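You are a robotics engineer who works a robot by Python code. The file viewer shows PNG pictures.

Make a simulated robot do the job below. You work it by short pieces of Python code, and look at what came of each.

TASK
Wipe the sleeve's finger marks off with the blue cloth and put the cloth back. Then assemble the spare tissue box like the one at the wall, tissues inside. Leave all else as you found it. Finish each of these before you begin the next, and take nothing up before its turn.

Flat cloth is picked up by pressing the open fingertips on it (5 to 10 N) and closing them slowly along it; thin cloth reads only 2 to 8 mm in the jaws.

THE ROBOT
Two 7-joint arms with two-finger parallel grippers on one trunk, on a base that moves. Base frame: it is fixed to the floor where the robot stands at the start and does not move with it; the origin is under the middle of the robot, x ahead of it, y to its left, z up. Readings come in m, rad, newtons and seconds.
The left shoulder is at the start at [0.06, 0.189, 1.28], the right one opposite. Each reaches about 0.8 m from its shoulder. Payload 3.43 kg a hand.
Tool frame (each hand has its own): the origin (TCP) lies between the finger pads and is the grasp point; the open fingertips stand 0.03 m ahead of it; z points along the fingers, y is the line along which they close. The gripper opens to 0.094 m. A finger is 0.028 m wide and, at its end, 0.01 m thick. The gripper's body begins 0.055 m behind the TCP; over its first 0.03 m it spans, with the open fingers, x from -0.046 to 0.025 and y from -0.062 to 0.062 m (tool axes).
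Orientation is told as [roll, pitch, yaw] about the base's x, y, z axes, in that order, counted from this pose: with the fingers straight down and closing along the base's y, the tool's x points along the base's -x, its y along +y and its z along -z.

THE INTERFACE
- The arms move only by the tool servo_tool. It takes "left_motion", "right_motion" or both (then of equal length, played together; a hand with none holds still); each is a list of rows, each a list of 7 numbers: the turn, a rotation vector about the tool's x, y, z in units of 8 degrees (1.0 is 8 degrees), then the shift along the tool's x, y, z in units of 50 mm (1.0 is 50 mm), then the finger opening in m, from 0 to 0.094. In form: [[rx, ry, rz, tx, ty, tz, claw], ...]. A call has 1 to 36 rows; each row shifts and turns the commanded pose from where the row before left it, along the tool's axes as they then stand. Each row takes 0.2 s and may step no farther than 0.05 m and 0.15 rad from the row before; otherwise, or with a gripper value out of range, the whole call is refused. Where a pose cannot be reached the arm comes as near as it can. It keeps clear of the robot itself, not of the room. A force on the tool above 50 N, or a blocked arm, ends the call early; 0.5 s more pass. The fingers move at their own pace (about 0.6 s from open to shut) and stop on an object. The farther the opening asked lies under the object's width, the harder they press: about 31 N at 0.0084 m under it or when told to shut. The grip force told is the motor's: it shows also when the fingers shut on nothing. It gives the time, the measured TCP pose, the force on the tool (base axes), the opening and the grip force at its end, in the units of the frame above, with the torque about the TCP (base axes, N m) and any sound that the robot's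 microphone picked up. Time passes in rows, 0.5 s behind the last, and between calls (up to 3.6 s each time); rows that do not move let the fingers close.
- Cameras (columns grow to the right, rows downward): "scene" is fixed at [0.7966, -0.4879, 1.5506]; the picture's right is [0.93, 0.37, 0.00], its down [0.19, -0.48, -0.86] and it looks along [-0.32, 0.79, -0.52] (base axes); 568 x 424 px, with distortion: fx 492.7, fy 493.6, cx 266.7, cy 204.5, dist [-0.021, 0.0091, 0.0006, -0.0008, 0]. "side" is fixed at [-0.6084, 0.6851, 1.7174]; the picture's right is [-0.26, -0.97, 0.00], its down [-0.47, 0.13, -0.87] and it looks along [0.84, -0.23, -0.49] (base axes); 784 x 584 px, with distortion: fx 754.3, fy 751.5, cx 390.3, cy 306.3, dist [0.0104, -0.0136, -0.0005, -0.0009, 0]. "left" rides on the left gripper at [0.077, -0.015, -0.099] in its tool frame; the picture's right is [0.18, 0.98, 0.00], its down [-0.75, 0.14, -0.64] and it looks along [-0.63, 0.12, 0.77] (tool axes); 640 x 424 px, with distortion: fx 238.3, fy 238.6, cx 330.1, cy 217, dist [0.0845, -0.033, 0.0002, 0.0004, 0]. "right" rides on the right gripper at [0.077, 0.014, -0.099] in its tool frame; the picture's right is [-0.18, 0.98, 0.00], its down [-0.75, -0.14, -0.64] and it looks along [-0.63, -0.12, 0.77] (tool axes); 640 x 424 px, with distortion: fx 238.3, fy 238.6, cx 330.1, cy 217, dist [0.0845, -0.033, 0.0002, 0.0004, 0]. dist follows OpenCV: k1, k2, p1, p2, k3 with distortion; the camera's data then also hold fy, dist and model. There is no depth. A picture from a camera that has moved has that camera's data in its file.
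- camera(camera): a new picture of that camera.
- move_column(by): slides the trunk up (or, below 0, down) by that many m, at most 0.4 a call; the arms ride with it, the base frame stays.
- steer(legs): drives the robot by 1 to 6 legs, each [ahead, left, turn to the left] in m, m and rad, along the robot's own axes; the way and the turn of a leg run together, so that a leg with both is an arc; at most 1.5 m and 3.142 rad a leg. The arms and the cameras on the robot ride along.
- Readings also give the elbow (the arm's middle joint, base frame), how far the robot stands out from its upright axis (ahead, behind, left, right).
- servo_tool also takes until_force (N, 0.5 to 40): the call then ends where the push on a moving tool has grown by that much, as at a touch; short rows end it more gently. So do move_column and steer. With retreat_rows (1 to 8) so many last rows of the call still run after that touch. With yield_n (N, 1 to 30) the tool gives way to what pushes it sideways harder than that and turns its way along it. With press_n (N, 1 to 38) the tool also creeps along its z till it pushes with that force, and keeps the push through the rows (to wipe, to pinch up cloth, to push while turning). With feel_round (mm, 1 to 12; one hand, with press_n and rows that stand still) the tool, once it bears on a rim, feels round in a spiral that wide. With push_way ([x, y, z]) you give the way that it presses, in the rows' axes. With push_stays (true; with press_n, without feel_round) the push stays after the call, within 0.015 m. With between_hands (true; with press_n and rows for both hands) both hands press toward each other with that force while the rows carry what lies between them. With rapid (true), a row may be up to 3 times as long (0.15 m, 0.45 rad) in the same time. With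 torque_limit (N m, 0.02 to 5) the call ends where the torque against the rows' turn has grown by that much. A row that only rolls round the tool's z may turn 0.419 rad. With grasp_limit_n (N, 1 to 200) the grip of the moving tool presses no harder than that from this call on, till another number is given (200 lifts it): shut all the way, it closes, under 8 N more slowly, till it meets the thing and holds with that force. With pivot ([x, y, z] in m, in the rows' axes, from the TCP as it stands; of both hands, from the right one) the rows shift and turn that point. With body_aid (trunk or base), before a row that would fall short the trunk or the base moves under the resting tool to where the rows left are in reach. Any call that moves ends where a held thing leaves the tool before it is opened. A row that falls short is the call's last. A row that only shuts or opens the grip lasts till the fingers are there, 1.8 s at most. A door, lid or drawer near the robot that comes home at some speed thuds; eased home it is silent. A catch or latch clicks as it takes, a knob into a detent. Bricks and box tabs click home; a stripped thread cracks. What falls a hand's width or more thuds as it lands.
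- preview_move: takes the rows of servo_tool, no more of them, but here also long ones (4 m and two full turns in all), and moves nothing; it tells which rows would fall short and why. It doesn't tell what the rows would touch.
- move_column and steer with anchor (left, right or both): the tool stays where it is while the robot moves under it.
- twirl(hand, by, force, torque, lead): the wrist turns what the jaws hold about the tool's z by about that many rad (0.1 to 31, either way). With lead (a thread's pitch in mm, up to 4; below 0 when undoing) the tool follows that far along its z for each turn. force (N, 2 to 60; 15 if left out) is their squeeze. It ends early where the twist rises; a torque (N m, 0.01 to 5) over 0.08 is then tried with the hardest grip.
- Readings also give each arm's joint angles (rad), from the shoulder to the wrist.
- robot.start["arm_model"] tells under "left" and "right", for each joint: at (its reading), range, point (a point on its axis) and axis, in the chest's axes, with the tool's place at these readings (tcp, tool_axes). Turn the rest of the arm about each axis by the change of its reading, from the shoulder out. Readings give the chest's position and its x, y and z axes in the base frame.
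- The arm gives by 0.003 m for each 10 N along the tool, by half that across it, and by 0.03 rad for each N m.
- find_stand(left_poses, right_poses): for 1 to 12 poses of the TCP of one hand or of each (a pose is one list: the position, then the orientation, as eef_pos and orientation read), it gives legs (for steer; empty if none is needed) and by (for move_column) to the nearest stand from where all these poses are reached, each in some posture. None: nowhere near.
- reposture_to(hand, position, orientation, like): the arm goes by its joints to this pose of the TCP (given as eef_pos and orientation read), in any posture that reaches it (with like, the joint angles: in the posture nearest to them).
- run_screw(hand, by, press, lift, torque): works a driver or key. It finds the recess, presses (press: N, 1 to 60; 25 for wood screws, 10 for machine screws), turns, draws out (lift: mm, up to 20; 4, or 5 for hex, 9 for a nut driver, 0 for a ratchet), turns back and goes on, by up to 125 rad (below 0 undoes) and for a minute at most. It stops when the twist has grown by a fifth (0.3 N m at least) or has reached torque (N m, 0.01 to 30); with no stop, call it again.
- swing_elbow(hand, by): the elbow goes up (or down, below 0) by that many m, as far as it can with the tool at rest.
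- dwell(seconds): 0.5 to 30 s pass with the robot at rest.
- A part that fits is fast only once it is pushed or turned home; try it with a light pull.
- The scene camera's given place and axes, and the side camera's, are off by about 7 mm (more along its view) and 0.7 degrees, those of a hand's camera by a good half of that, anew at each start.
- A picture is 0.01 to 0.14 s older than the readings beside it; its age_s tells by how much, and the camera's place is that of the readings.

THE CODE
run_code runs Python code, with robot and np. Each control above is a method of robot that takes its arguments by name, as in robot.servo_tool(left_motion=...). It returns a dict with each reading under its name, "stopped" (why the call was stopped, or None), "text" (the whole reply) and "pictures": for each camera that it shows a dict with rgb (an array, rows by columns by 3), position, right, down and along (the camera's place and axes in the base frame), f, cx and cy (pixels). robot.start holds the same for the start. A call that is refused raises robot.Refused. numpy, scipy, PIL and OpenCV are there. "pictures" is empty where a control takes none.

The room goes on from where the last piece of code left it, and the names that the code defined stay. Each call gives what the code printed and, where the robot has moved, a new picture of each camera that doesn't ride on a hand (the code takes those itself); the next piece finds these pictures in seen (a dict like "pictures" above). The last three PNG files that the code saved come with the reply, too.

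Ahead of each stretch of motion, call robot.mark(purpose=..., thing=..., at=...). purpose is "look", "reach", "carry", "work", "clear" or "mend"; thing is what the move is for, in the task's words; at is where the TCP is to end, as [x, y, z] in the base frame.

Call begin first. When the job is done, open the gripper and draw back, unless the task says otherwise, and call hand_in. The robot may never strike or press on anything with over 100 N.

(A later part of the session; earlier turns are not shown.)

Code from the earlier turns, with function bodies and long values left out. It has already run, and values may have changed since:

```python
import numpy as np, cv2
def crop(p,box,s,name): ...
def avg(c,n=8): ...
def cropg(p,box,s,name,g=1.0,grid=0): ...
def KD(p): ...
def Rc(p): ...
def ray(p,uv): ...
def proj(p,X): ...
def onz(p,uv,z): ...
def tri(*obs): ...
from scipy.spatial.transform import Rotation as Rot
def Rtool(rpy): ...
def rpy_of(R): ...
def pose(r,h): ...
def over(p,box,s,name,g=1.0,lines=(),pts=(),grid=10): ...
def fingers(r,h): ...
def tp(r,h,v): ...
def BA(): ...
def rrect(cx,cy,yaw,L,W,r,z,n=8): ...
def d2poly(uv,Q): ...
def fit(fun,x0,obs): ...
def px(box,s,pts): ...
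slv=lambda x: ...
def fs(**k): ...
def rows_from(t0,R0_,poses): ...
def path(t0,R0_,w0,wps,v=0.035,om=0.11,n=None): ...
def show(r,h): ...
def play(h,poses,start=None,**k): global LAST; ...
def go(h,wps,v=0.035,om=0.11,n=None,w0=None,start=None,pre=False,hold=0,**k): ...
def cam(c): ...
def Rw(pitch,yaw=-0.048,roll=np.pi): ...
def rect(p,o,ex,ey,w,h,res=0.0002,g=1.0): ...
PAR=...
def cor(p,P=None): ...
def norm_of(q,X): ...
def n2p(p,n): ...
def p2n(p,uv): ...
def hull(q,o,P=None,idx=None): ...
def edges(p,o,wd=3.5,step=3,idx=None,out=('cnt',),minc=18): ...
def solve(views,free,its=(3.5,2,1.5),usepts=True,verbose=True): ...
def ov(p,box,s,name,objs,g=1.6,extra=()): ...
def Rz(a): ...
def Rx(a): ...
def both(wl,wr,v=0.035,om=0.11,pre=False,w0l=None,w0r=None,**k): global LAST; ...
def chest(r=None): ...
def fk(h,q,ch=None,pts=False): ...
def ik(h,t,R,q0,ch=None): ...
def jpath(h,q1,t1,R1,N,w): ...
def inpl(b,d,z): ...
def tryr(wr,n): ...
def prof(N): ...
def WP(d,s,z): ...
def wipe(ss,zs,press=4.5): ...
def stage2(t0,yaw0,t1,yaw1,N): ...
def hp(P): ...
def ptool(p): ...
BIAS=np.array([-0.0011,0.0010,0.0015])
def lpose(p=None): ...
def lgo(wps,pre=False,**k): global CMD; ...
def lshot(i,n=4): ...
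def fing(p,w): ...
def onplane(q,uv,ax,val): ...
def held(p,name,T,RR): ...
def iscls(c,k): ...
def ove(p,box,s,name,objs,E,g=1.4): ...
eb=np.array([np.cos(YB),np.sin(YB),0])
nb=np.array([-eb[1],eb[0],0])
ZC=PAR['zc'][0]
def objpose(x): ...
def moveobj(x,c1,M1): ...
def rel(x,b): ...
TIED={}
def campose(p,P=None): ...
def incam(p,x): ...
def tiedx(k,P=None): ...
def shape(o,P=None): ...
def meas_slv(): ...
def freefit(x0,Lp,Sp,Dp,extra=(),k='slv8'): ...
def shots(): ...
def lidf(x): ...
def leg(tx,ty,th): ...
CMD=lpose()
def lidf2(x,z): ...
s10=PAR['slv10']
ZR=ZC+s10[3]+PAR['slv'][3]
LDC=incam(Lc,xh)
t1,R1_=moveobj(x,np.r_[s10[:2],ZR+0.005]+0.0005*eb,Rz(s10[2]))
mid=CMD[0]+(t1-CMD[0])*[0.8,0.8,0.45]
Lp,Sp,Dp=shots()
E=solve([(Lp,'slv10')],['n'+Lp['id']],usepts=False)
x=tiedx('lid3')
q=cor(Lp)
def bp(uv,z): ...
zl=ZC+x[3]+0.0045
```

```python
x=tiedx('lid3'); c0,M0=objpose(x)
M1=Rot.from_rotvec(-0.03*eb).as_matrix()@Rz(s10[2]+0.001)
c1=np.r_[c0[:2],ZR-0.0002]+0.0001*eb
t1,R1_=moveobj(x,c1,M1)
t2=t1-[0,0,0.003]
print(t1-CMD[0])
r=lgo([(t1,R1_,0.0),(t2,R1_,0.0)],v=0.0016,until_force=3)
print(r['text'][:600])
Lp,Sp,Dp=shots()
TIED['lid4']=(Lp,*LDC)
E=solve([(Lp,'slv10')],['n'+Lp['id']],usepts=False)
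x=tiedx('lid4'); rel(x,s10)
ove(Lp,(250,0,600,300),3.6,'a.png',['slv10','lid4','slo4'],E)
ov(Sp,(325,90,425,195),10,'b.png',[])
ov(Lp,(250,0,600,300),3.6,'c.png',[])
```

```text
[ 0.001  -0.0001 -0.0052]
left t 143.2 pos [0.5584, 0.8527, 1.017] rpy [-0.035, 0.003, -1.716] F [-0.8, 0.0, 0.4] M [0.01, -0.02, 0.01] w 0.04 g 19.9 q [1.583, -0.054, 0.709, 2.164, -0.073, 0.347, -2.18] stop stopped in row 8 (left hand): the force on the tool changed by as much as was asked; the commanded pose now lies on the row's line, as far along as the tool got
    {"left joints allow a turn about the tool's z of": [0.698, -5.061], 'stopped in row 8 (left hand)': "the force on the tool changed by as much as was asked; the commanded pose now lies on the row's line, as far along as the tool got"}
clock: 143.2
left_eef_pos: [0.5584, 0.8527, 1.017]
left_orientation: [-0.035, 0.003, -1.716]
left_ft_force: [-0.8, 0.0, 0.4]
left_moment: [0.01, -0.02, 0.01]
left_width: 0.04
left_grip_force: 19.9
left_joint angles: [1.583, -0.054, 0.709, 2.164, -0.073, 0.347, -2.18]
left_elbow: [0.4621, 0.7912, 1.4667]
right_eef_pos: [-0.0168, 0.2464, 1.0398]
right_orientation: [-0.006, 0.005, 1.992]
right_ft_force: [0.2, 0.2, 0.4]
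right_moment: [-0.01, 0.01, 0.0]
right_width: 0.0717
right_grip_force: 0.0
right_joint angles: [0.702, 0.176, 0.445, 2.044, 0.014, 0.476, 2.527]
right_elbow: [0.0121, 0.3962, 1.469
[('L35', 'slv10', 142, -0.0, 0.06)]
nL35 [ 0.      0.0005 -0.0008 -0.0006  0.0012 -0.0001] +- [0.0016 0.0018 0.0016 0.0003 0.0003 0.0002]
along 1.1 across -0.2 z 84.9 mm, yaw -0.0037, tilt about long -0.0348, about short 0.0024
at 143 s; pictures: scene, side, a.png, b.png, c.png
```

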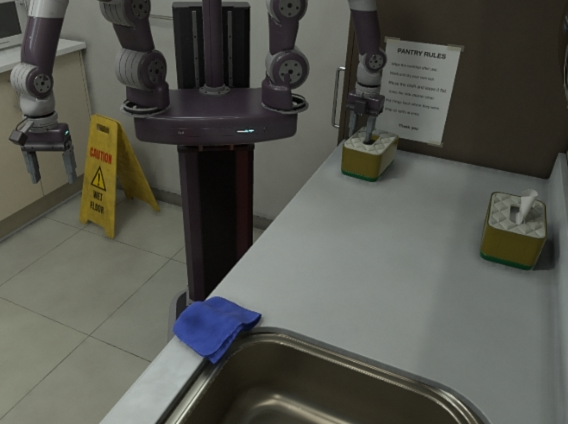

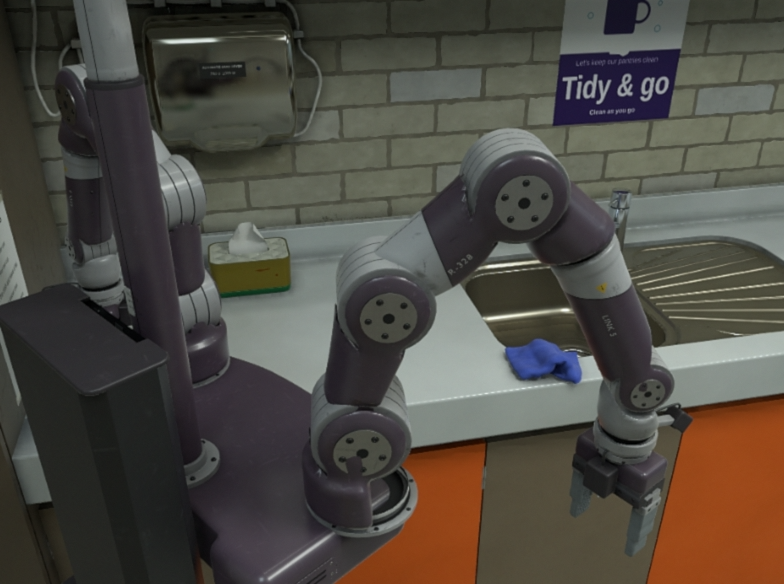

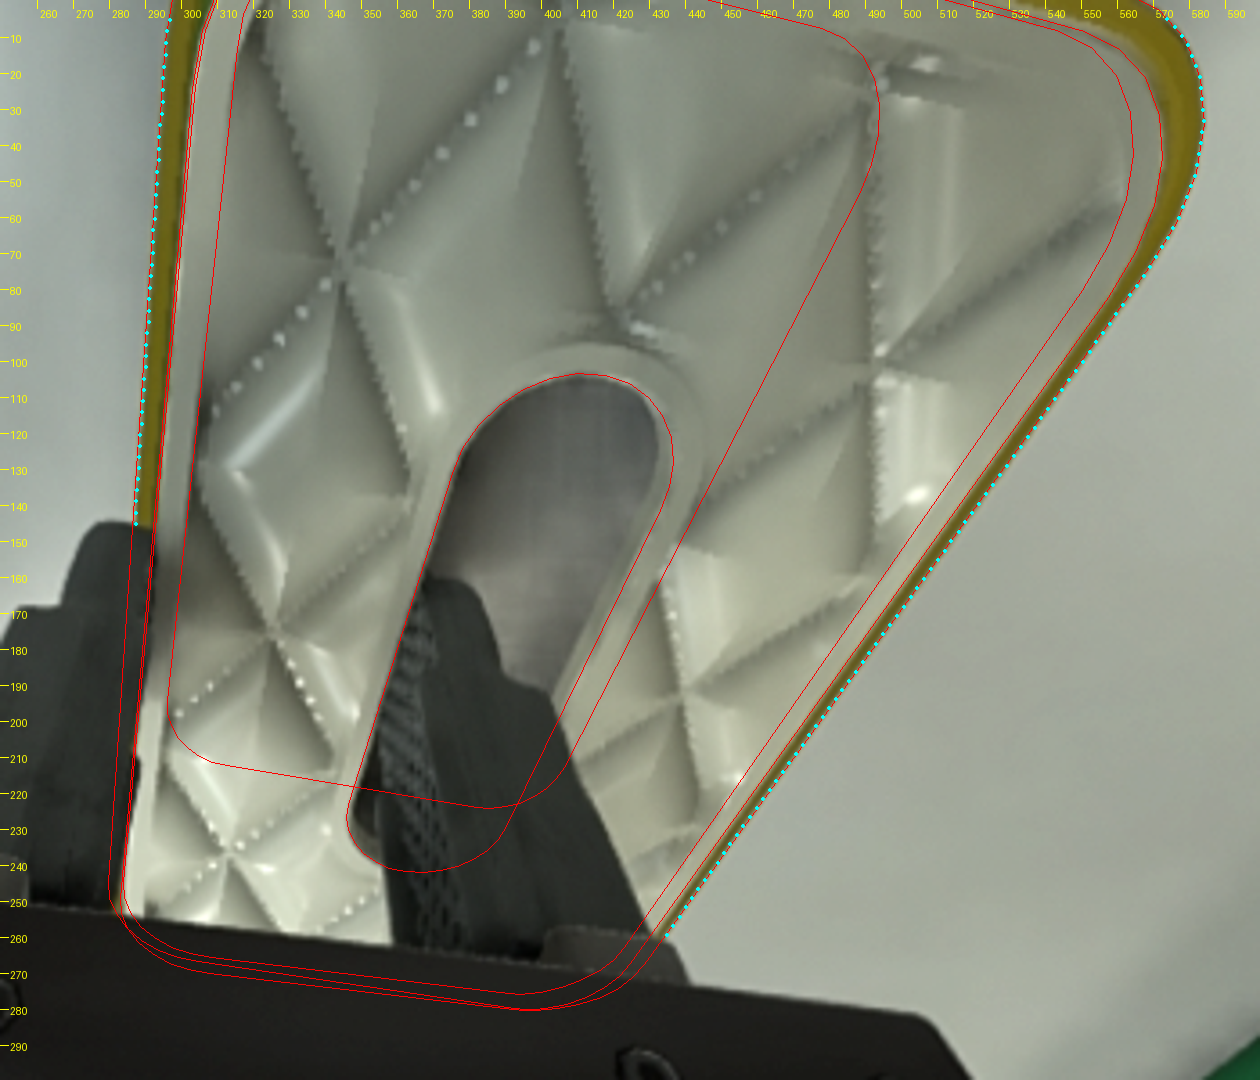

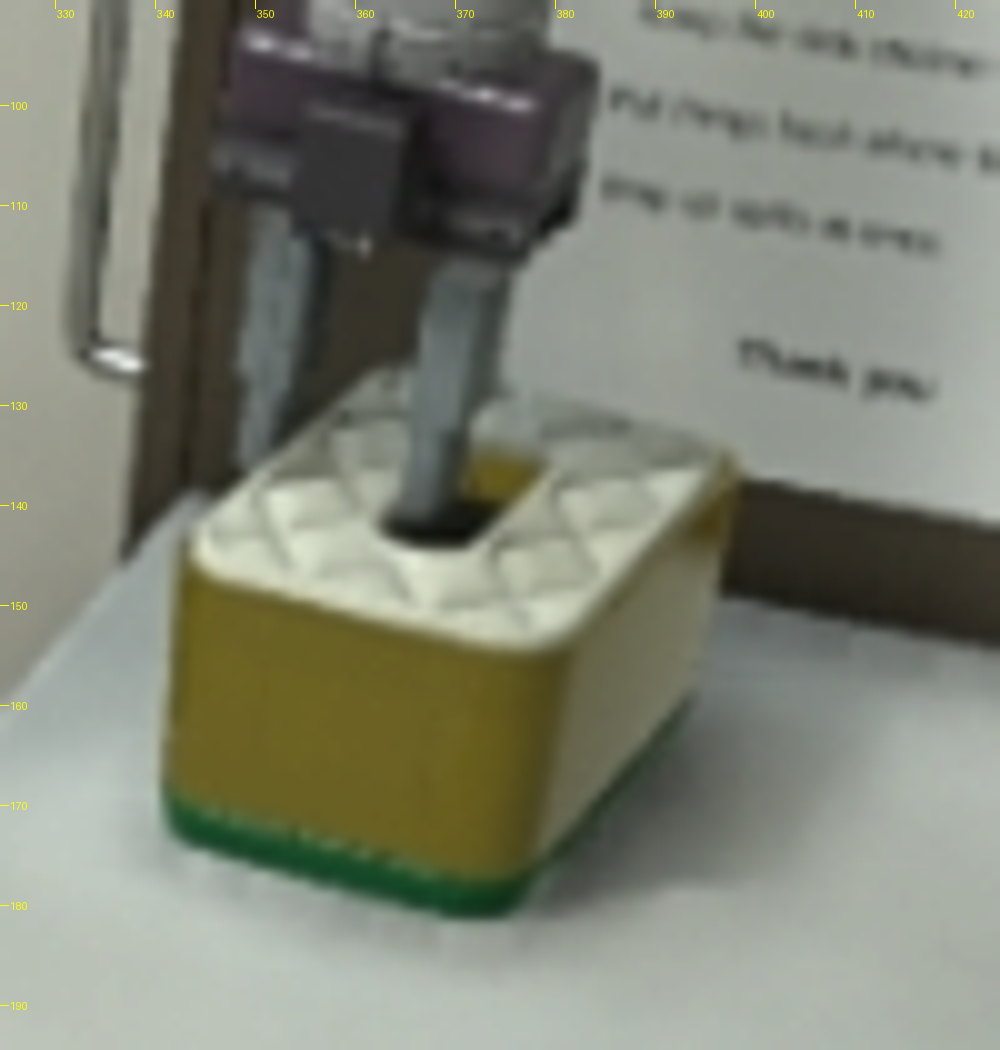

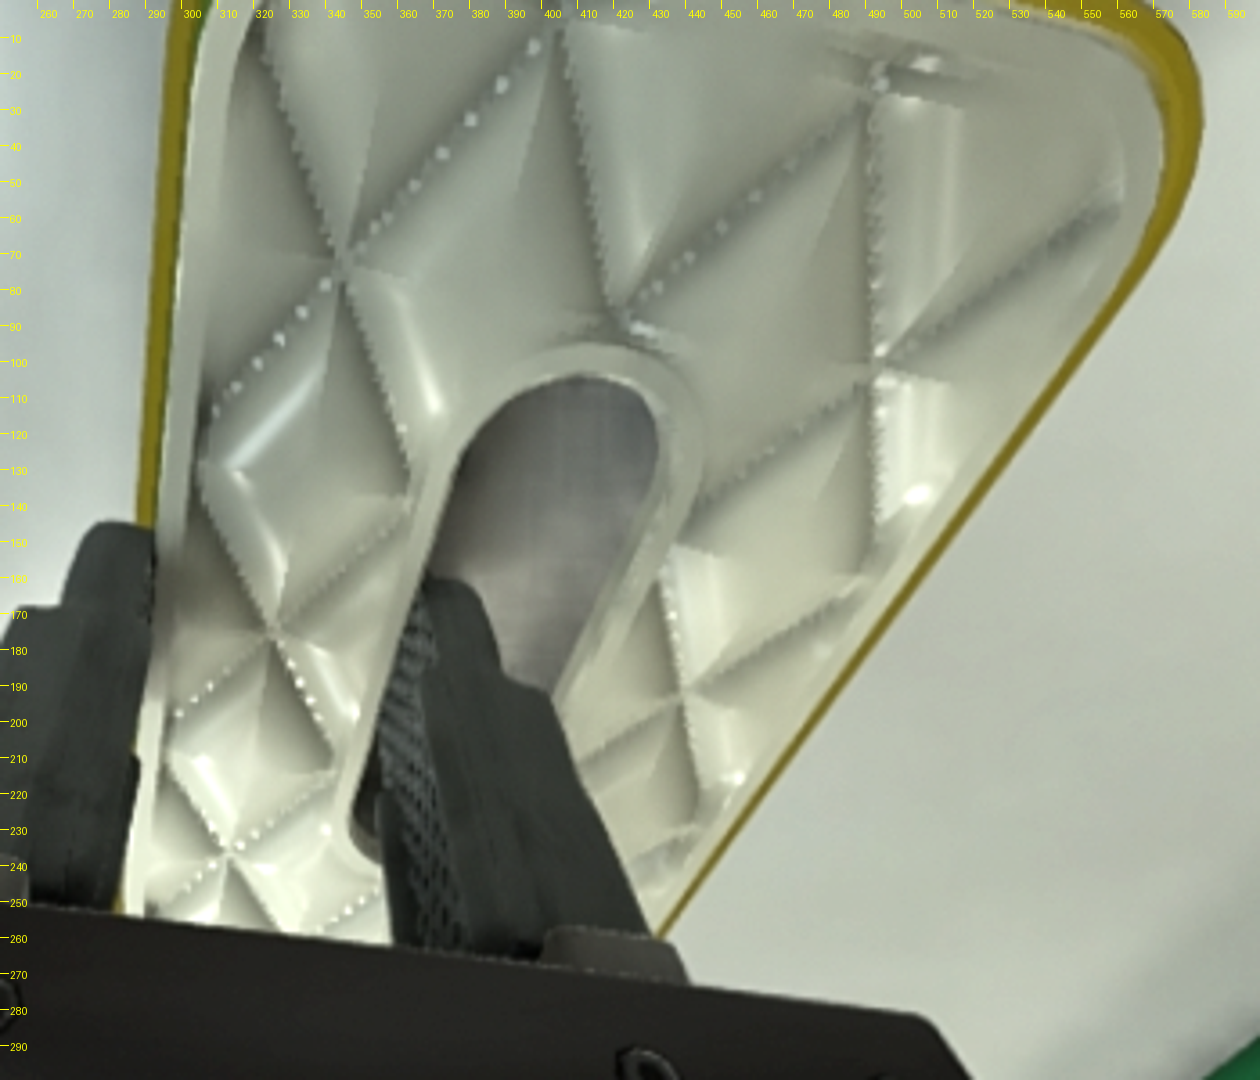

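```python
t0,R0_=CMD
Rl=Rtool([0,0,s10[2]])
tc=np.r_[s10[:2],ZR+0.03+0.012]
robot.mark(purpose='clear',thing='lid on the tissue box',at=[float(v) for v in t0+[0,0,0.014]-BIAS])
P=[(t0,R0_,0.045),(t0,R0_,0.052),(t0+[0,0,0.0005],R0_,0.052),(t0+[0,0,0.003],R0_,0.052),(t0+[0,0,0.008],R0_,0.052),(t0+[0,0,0.013]+0.002*nb,R0_,0.052)]
P+=path(P[-1][0],R0_,0.052,[(0.5*(t0+tc)+[0,0,0.010],Rl,0.052),(tc,Rl,0.052)],n=5)
r=play('left',P,CMD); CMD=(tc,Rl)
Lp,Sp,Dp=shots()
E=solve([(Lp,'slv10')],['n'+Lp['id']],usepts=False)
PAR['lid5']=np.r_[s10[:3],0.086-0.0052]
ove(Lp,(150,0,550,300),3.2,'a.png',['slv10','lid5','slo5'],E)
ov(Sp,(325,90,425,195),10,'b.png',[])
ov(Lp,(150,0,550,300),3.2,'c.png',[])
```

```text
left t 146.3 pos [0.5918, 0.8466, 1.0293] rpy [-0.003, 0.002, -1.717] F [-0.5, 0.8, 0.4] M [0.01, -0.03, 0.06] w 0.0521 g 0.2 q [1.517, -0.026, 0.661, 2.103, -0.005, 0.401, -2.178] stop None
    {"left joints allow a turn about the tool's z of": [0.698, -5.061]}
[('L36', 'slv10', 122, -0.02, 0.1)]
nL36 [ 0.001  -0.0004  0.0006 -0.0004  0.0023 -0.0009] +- [0.0017 0.0018 0.0017 0.0003 0.0004 0.0002]
at 146 s; pictures: scene, side, a.png, b.png, c.png
```

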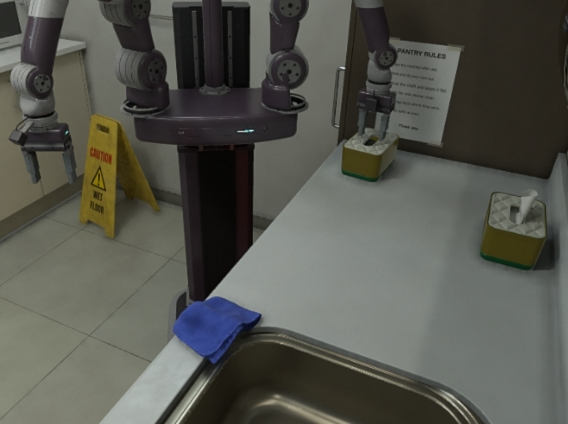

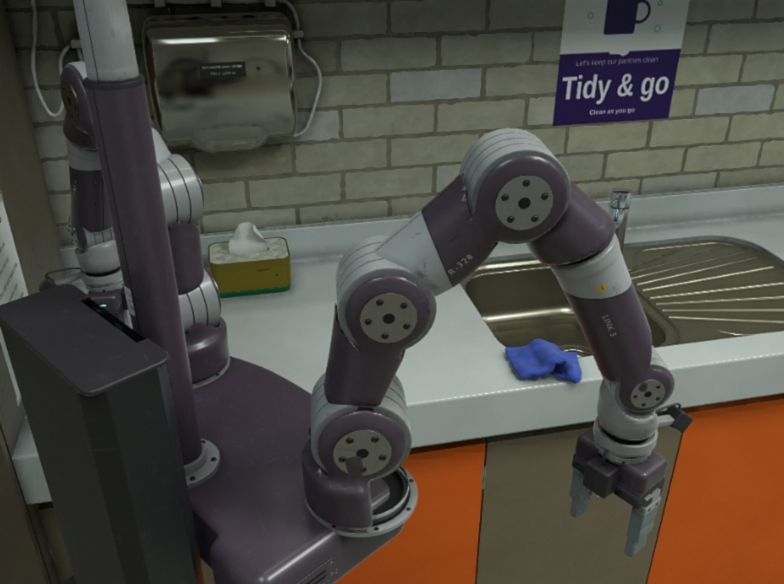

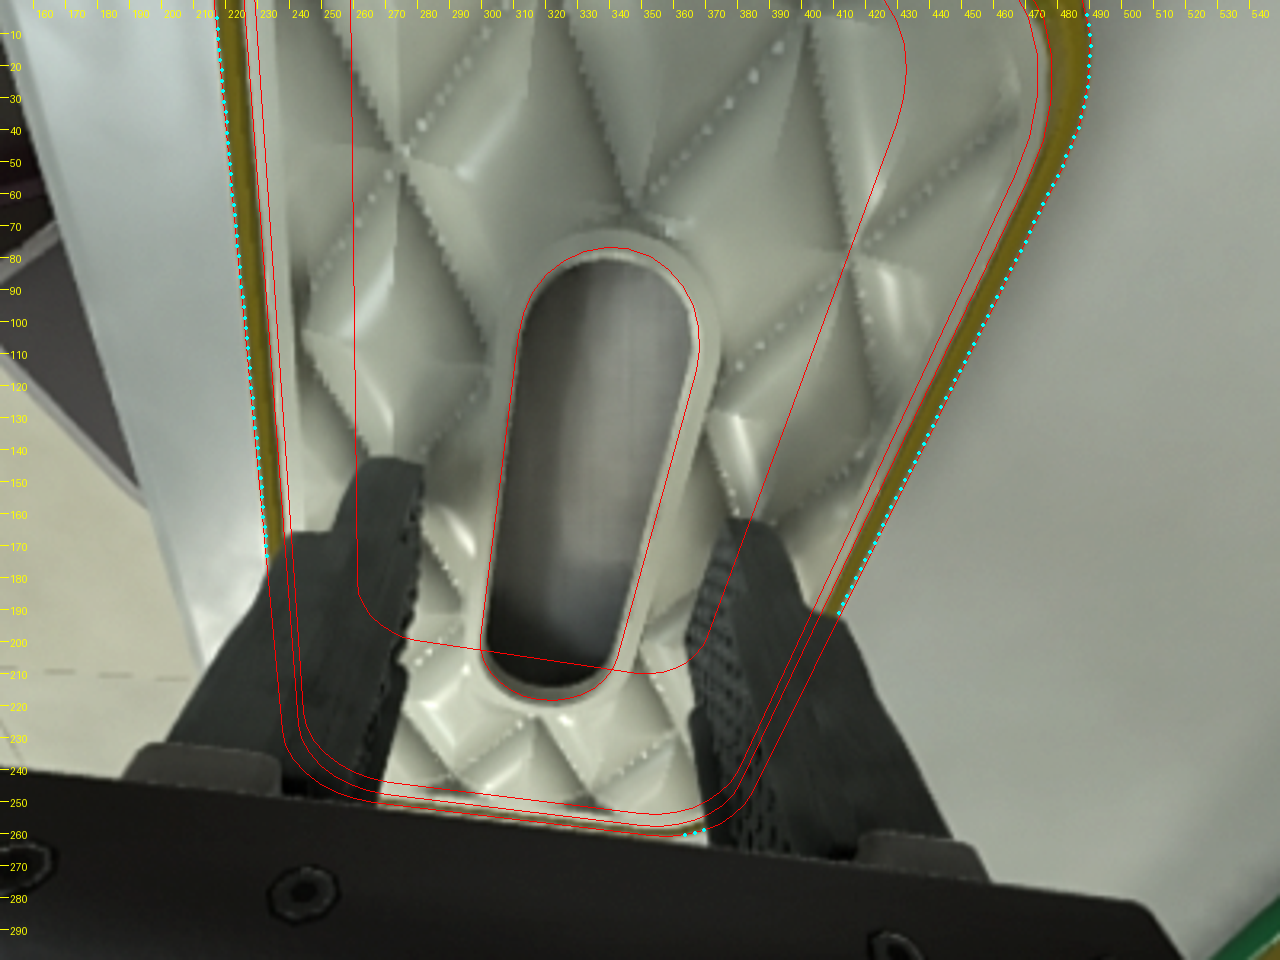

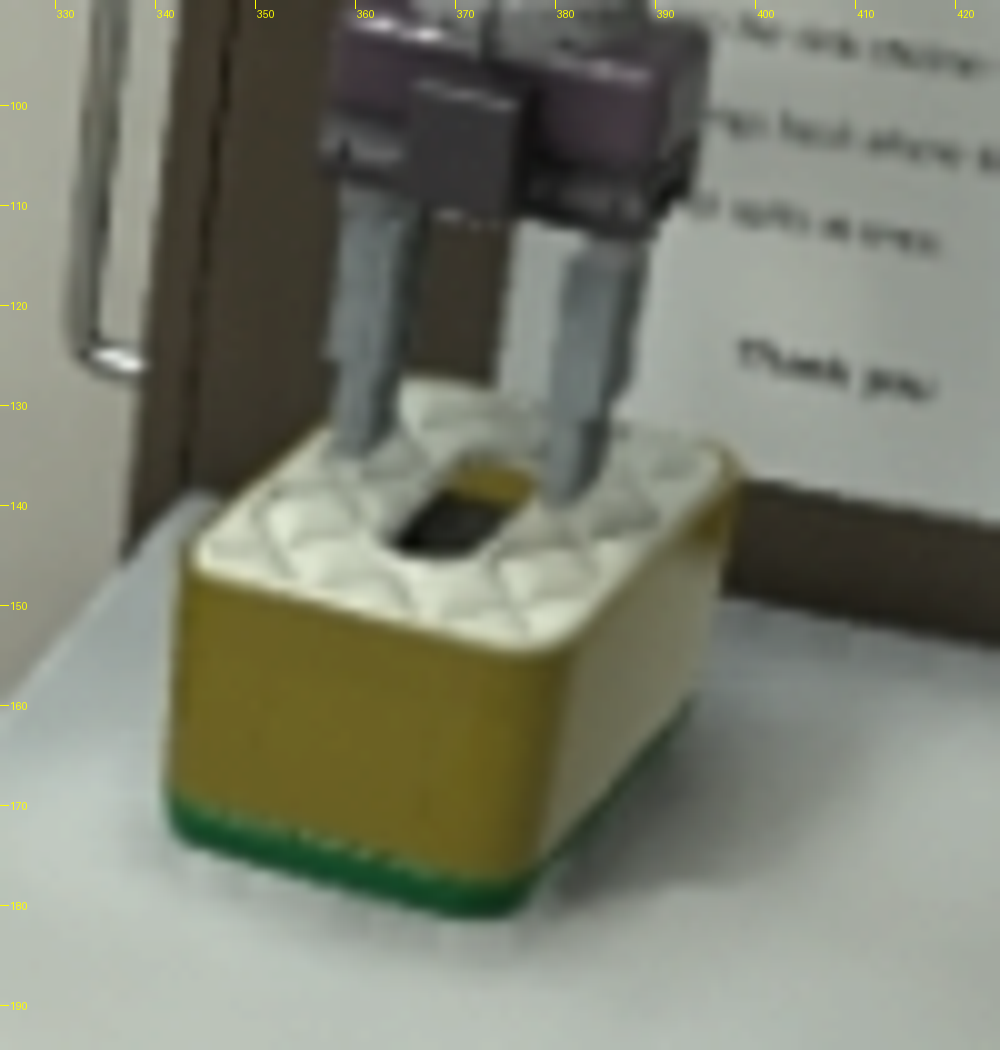

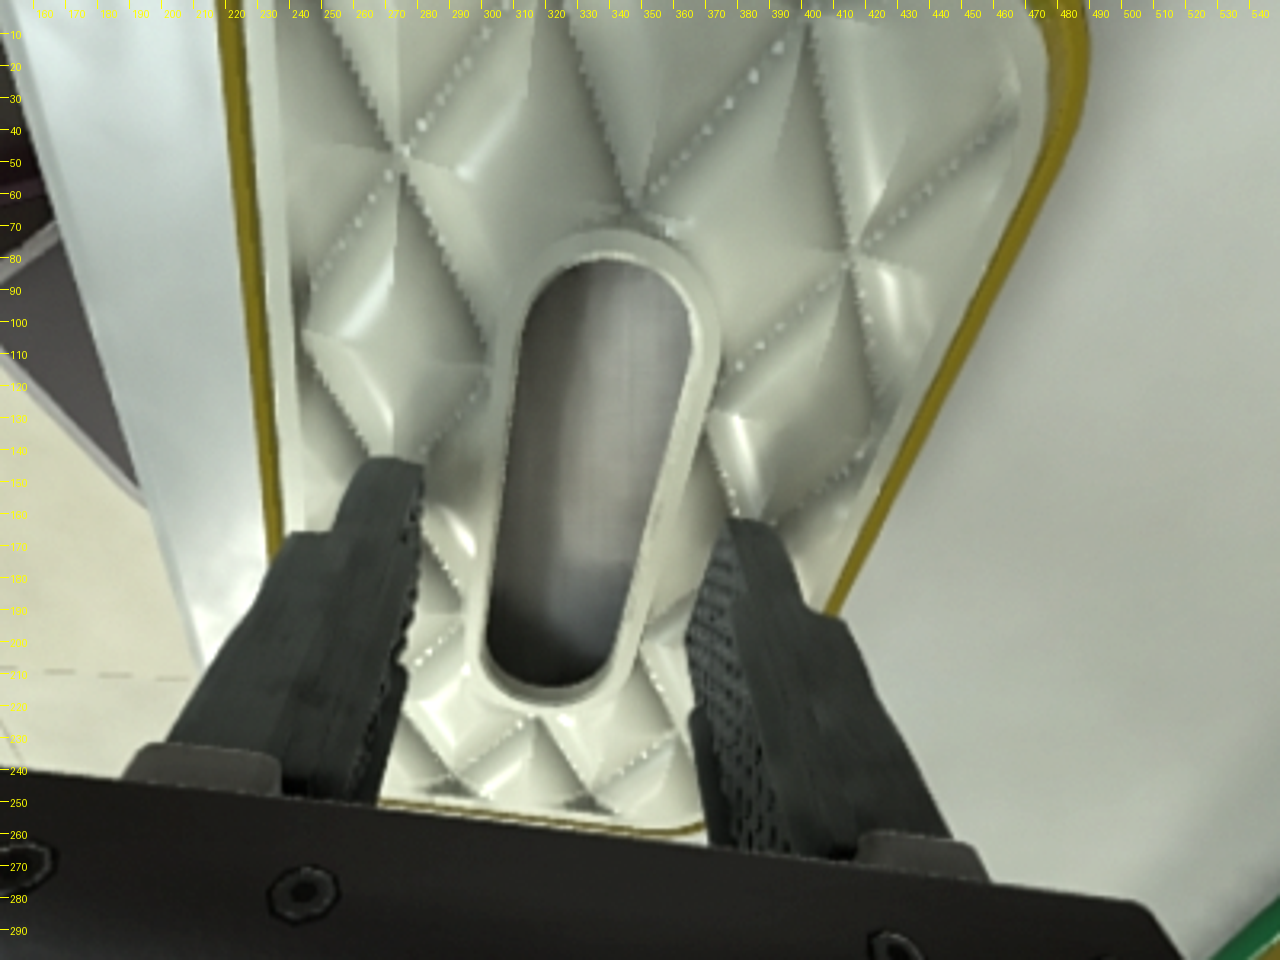

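```python
Lb=Lp; Sb=Sp
tp=np.r_[s10[:2],ZR+0.03-0.005]
robot.mark(purpose='work',thing='press the lid home on the tissue box',at=[float(v) for v in tp+[0,0,0.004]-BIAS])
r=lgo([(tp,Rl,0.052)],v=0.003,until_force=3)
print('tips above rim',(lpose()[0][2]-0.03-ZR)*1e3)
r=robot.servo_tool(left_motion=[[0,0,0,0,0,0,0.052]]*8,press_n=22); LAST=r; show(r,'left')
print('tips above rim',(lpose()[0][2]-0.03-ZR)*1e3)
Lp,Sp,Dp=shots()
E=solve([(Lp,'slv10')],['n'+Lp['id']],usepts=False)
ove(Lp,(150,0,550,300),3.2,'a.png',['slv10','lid5','slo5'],E)
ov(Sp,(325,90,425,195),10,'b.png',[])
ov(Lp,(150,0,550,300),3.2,'c.png',[])
```

```text
left t 148.2 pos [0.5916, 0.8466, 1.0196] rpy [-0.001, 0.002, -1.717] F [0.9, -0.2, 1.2] M [0.0, -0.04, 0.0] w 0.0519 g 0.1 q [1.517, 0.0, 0.682, 2.093, -0.003, 0.365, -2.18] stop stopped in row 7 (left hand): the force on the tool changed by as much as was asked; the commanded pose now lies on the row's line, as far along as the tool got
    {"left joints allow a turn about the tool's z of": [0.698, -5.061], 'heard': 'snap', 'stopped in row 7 (left hand)': "the force on the tool changed by as much as was asked; the commanded pose now lies on the row's line, as far along as the tool got"}
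tips above rim 1.2712260963129163
left t 150.3 pos [0.5916, 0.8466, 1.0195] rpy [-0.001, 0.002, -1.717] F [0.9, -1.8, 19.8] M [-0.14, 0.1, 0.03] w 0.0519 g 0.6 q [1.518, 0.007, 0.682, 2.086, 0.0, 0.367, -2.185] stop None
    {'left_mean force': [0.29, -1.05, 20.42], 'right_mean force': [0.01, -0.03, -0.19], "left joints allow a turn about the tool's z of": [0.698, -5.061]}
tips above rim 1.1930553757265594
[('L37', 'slv10', 124, -0.02, 0.08)]
nL37 [ 0.0008  0.0008  0.0004 -0.0015  0.0016 -0.0004] +- [0.0018 0.0017 0.0017 0.0003 0.0003 0.0002]
at 150 s; pictures: scene, side, a.png, b.png, c.png
```

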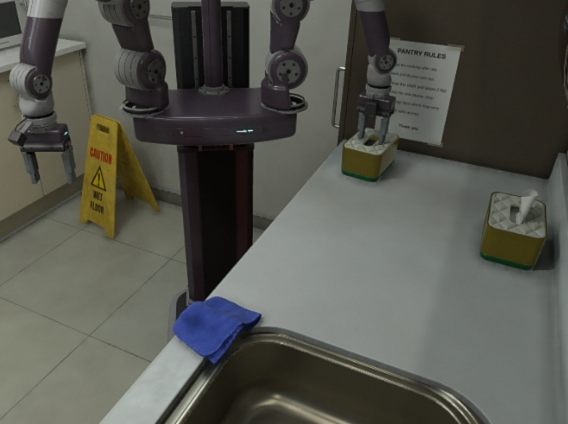

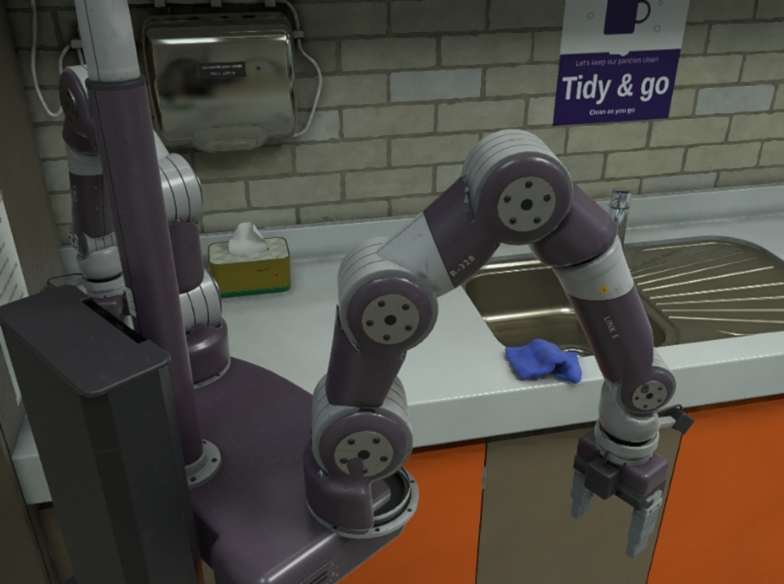

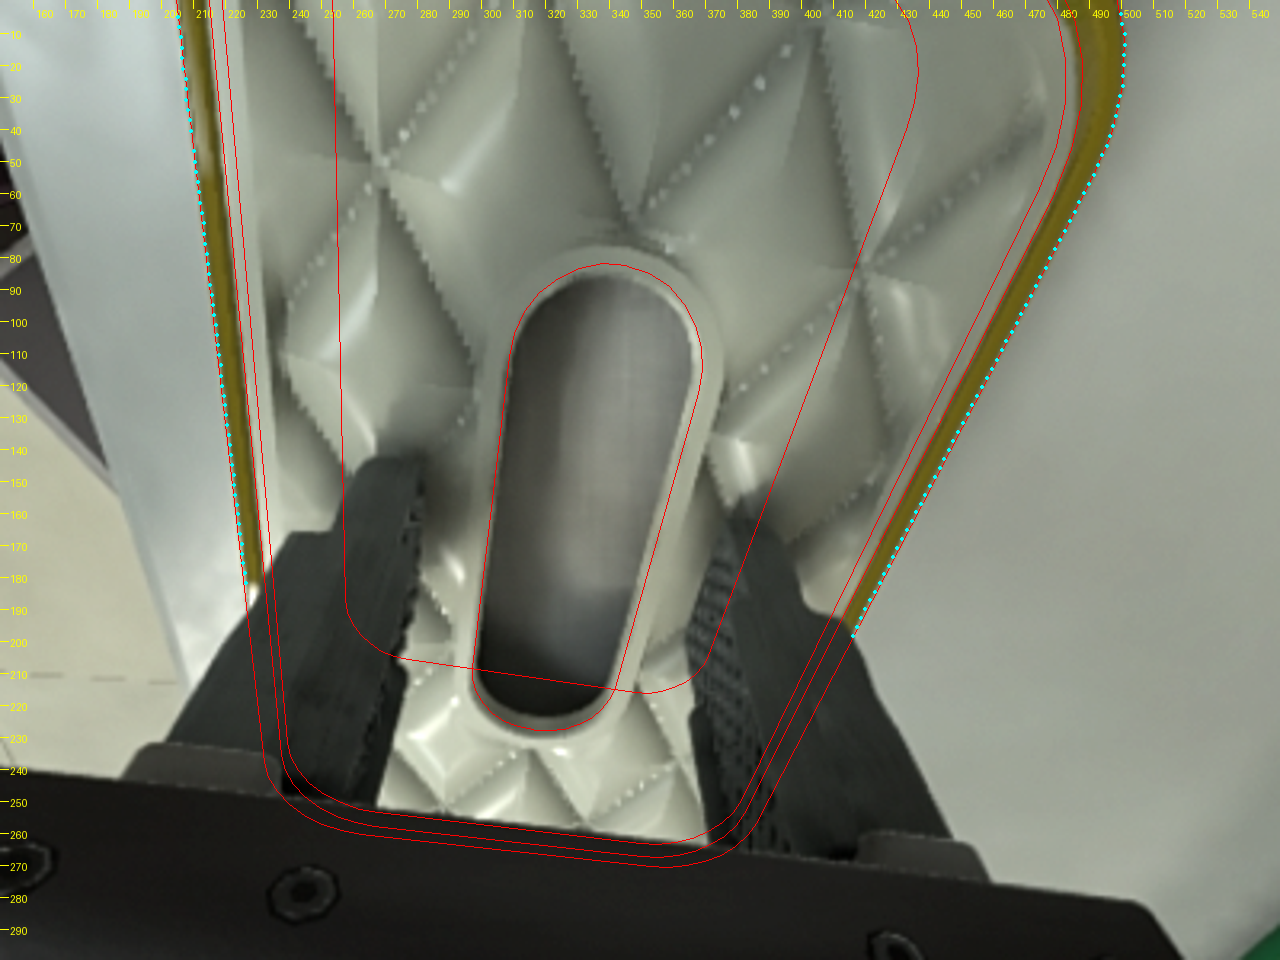

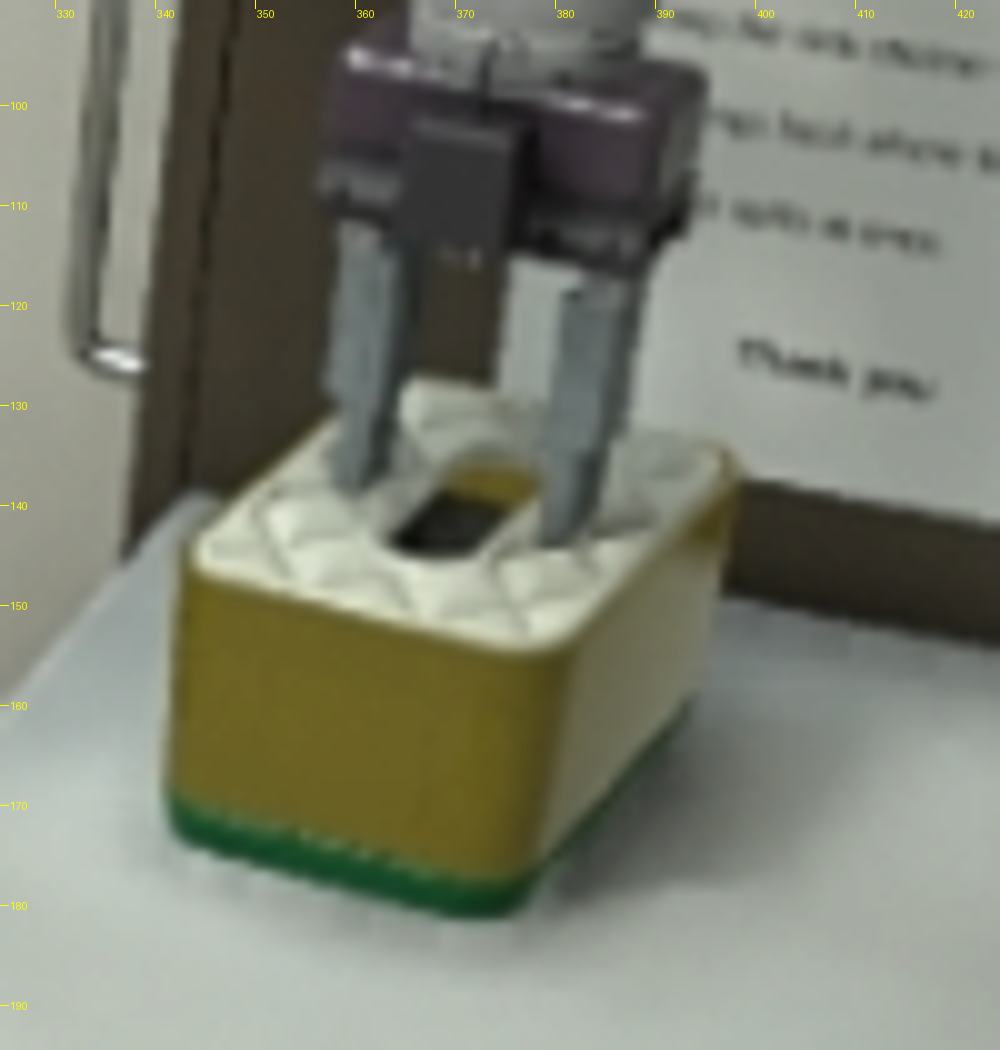

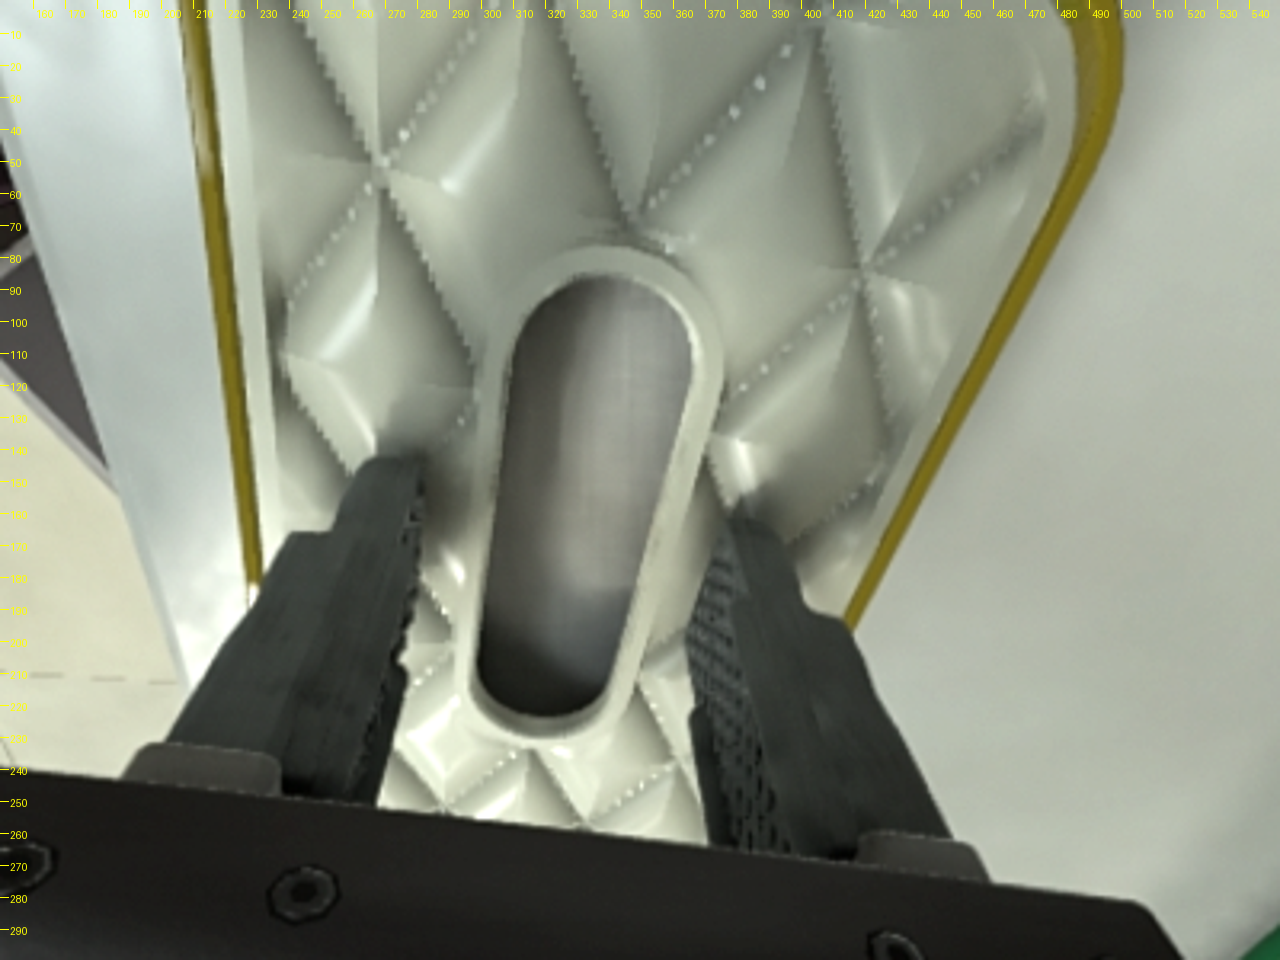

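```python
print(PAR['pak'],PAR['pak4'],PAR['bas'])
print('pack top under rim mm',(0.086-PAR['pak4'][3]-PAR['pak'][2])*1e3)
# slot centre relative to the fingers via the camera-tied lid (centre 35.6 mm from TCP)
TIED['lid6']=(Lp,*LDC); x6=tiedx('lid6'); rel(x6,s10)
print(lpose(), CMD[0])
q=cor(Lp)
for uv in [(305,130),(302,165),(299,195),(365.5,130),(355.5,165),(347,195)]: print(uv,bp(uv,ZR-0.0007))
ov(Lp,(270,60,400,240),6,'a.png',[])
```

```text
[0.1479 0.0891 0.0551] [ 0.5886  0.8452 -1.7203  0.0049] [0.1753 0.1147 0.0215 0.0133 0.0044 0.0199 0.0018]
pack top under rim mm 26.03537687244279
along 1.4 across 34.6 z 87.6 mm, yaw -0.0038, tilt about long 0.0007, about short -0.0010
(array([0.5911, 0.8481, 1.02  ]), array([[ 0.1449,  0.9894,  0.0003],
       [ 0.9894, -0.1449,  0.0019],
       [ 0.0019, -0.    , -1.    ]])) [0.5911 0.8481 1.0201]
(305, 130) [-21.7953 -16.3281]
(302, 165) [ -1.0893 -15.7367]
(299, 195) [ 20.6738 -15.342 ]
(365.5, 130) [-27.6767  15.5579]
(355.5, 165) [-6.8787 15.5177]
(347, 195) [14.9688 15.5019]
at 150 s; pictures: a.png
```

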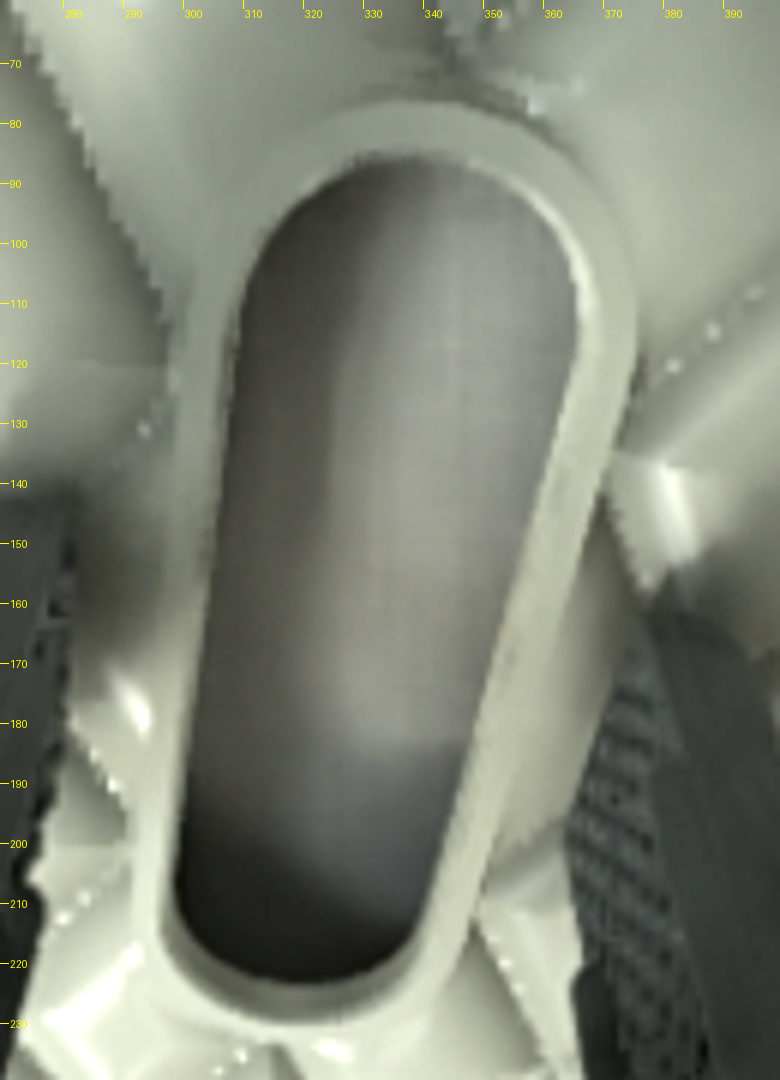

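```python
m=lpose()[0]; CMD=(m-[0,0,0.0063],Rl)
tin=np.r_[m[:2],ZR+0.03-0.009]+0.0008*nb
robot.mark(purpose='work',thing='check the lid with a light pull',at=[float(v) for v in tin-BIAS])
up=np.r_[tin[:2],m[2]+0.006]
P=[(m-[0,0,0.001],Rl,0.052),(m+[0,0,0.004],Rl,0.052),(up,Rl,0.045),(up+[0,0,0.001],Rl,0.022),(up+[0,0,0.001],Rl,0.0),(up,Rl,0.0)]
r=play('left',P,CMD); CMD=(lpose()[0],Rl); print((CMD[0]-up)*1e3)
if r['left_width']<0.004 and not r['stopped']:
    r=lgo([(tin,Rl,0.0)],v=0.005,until_force=4)
    print('tips above rim',(lpose()[0][2]-0.03-ZR)*1e3)
Lp,Sp,Dp=shots()
ov(Lp,(150,0,550,300),3.2,'a.png',[])
ov(Sp,(325,90,425,195),10,'b.png',[])
```

```text
left t 152.9 pos [0.5928, 0.8469, 1.0214] rpy [-0.001, 0.002, -1.717] F [0.1, -0.1, -0.1] M [-0.02, 0.03, -0.01] w 0.0 g 21.8 q [1.517, -0.009, 0.674, 2.096, -0.003, 0.379, -2.18] stop None
    {"left joints allow a turn about the tool's z of": [0.698, -5.061]}
[-0.4887 -0.2848 -2.7361]
left t 154.3 pos [0.5914, 0.8471, 1.0092] rpy [0.0, 0.003, -1.715] F [-0.3, 1.3, 0.4] M [0.01, 0.0, -0.03] w 0.0 g 21.9 q [1.517, 0.024, 0.7, 2.082, -0.002, 0.333, -2.18] stop None
    {"left joints allow a turn about the tool's z of": [0.698, -5.061]}
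   meas-cmd [-0.8141  0.2751  0.7337] [ 0.0024 -0.0009  0.0006]
tips above rim -8.26626314188028
at 154 s; pictures: scene, side, a.png, b.png
```

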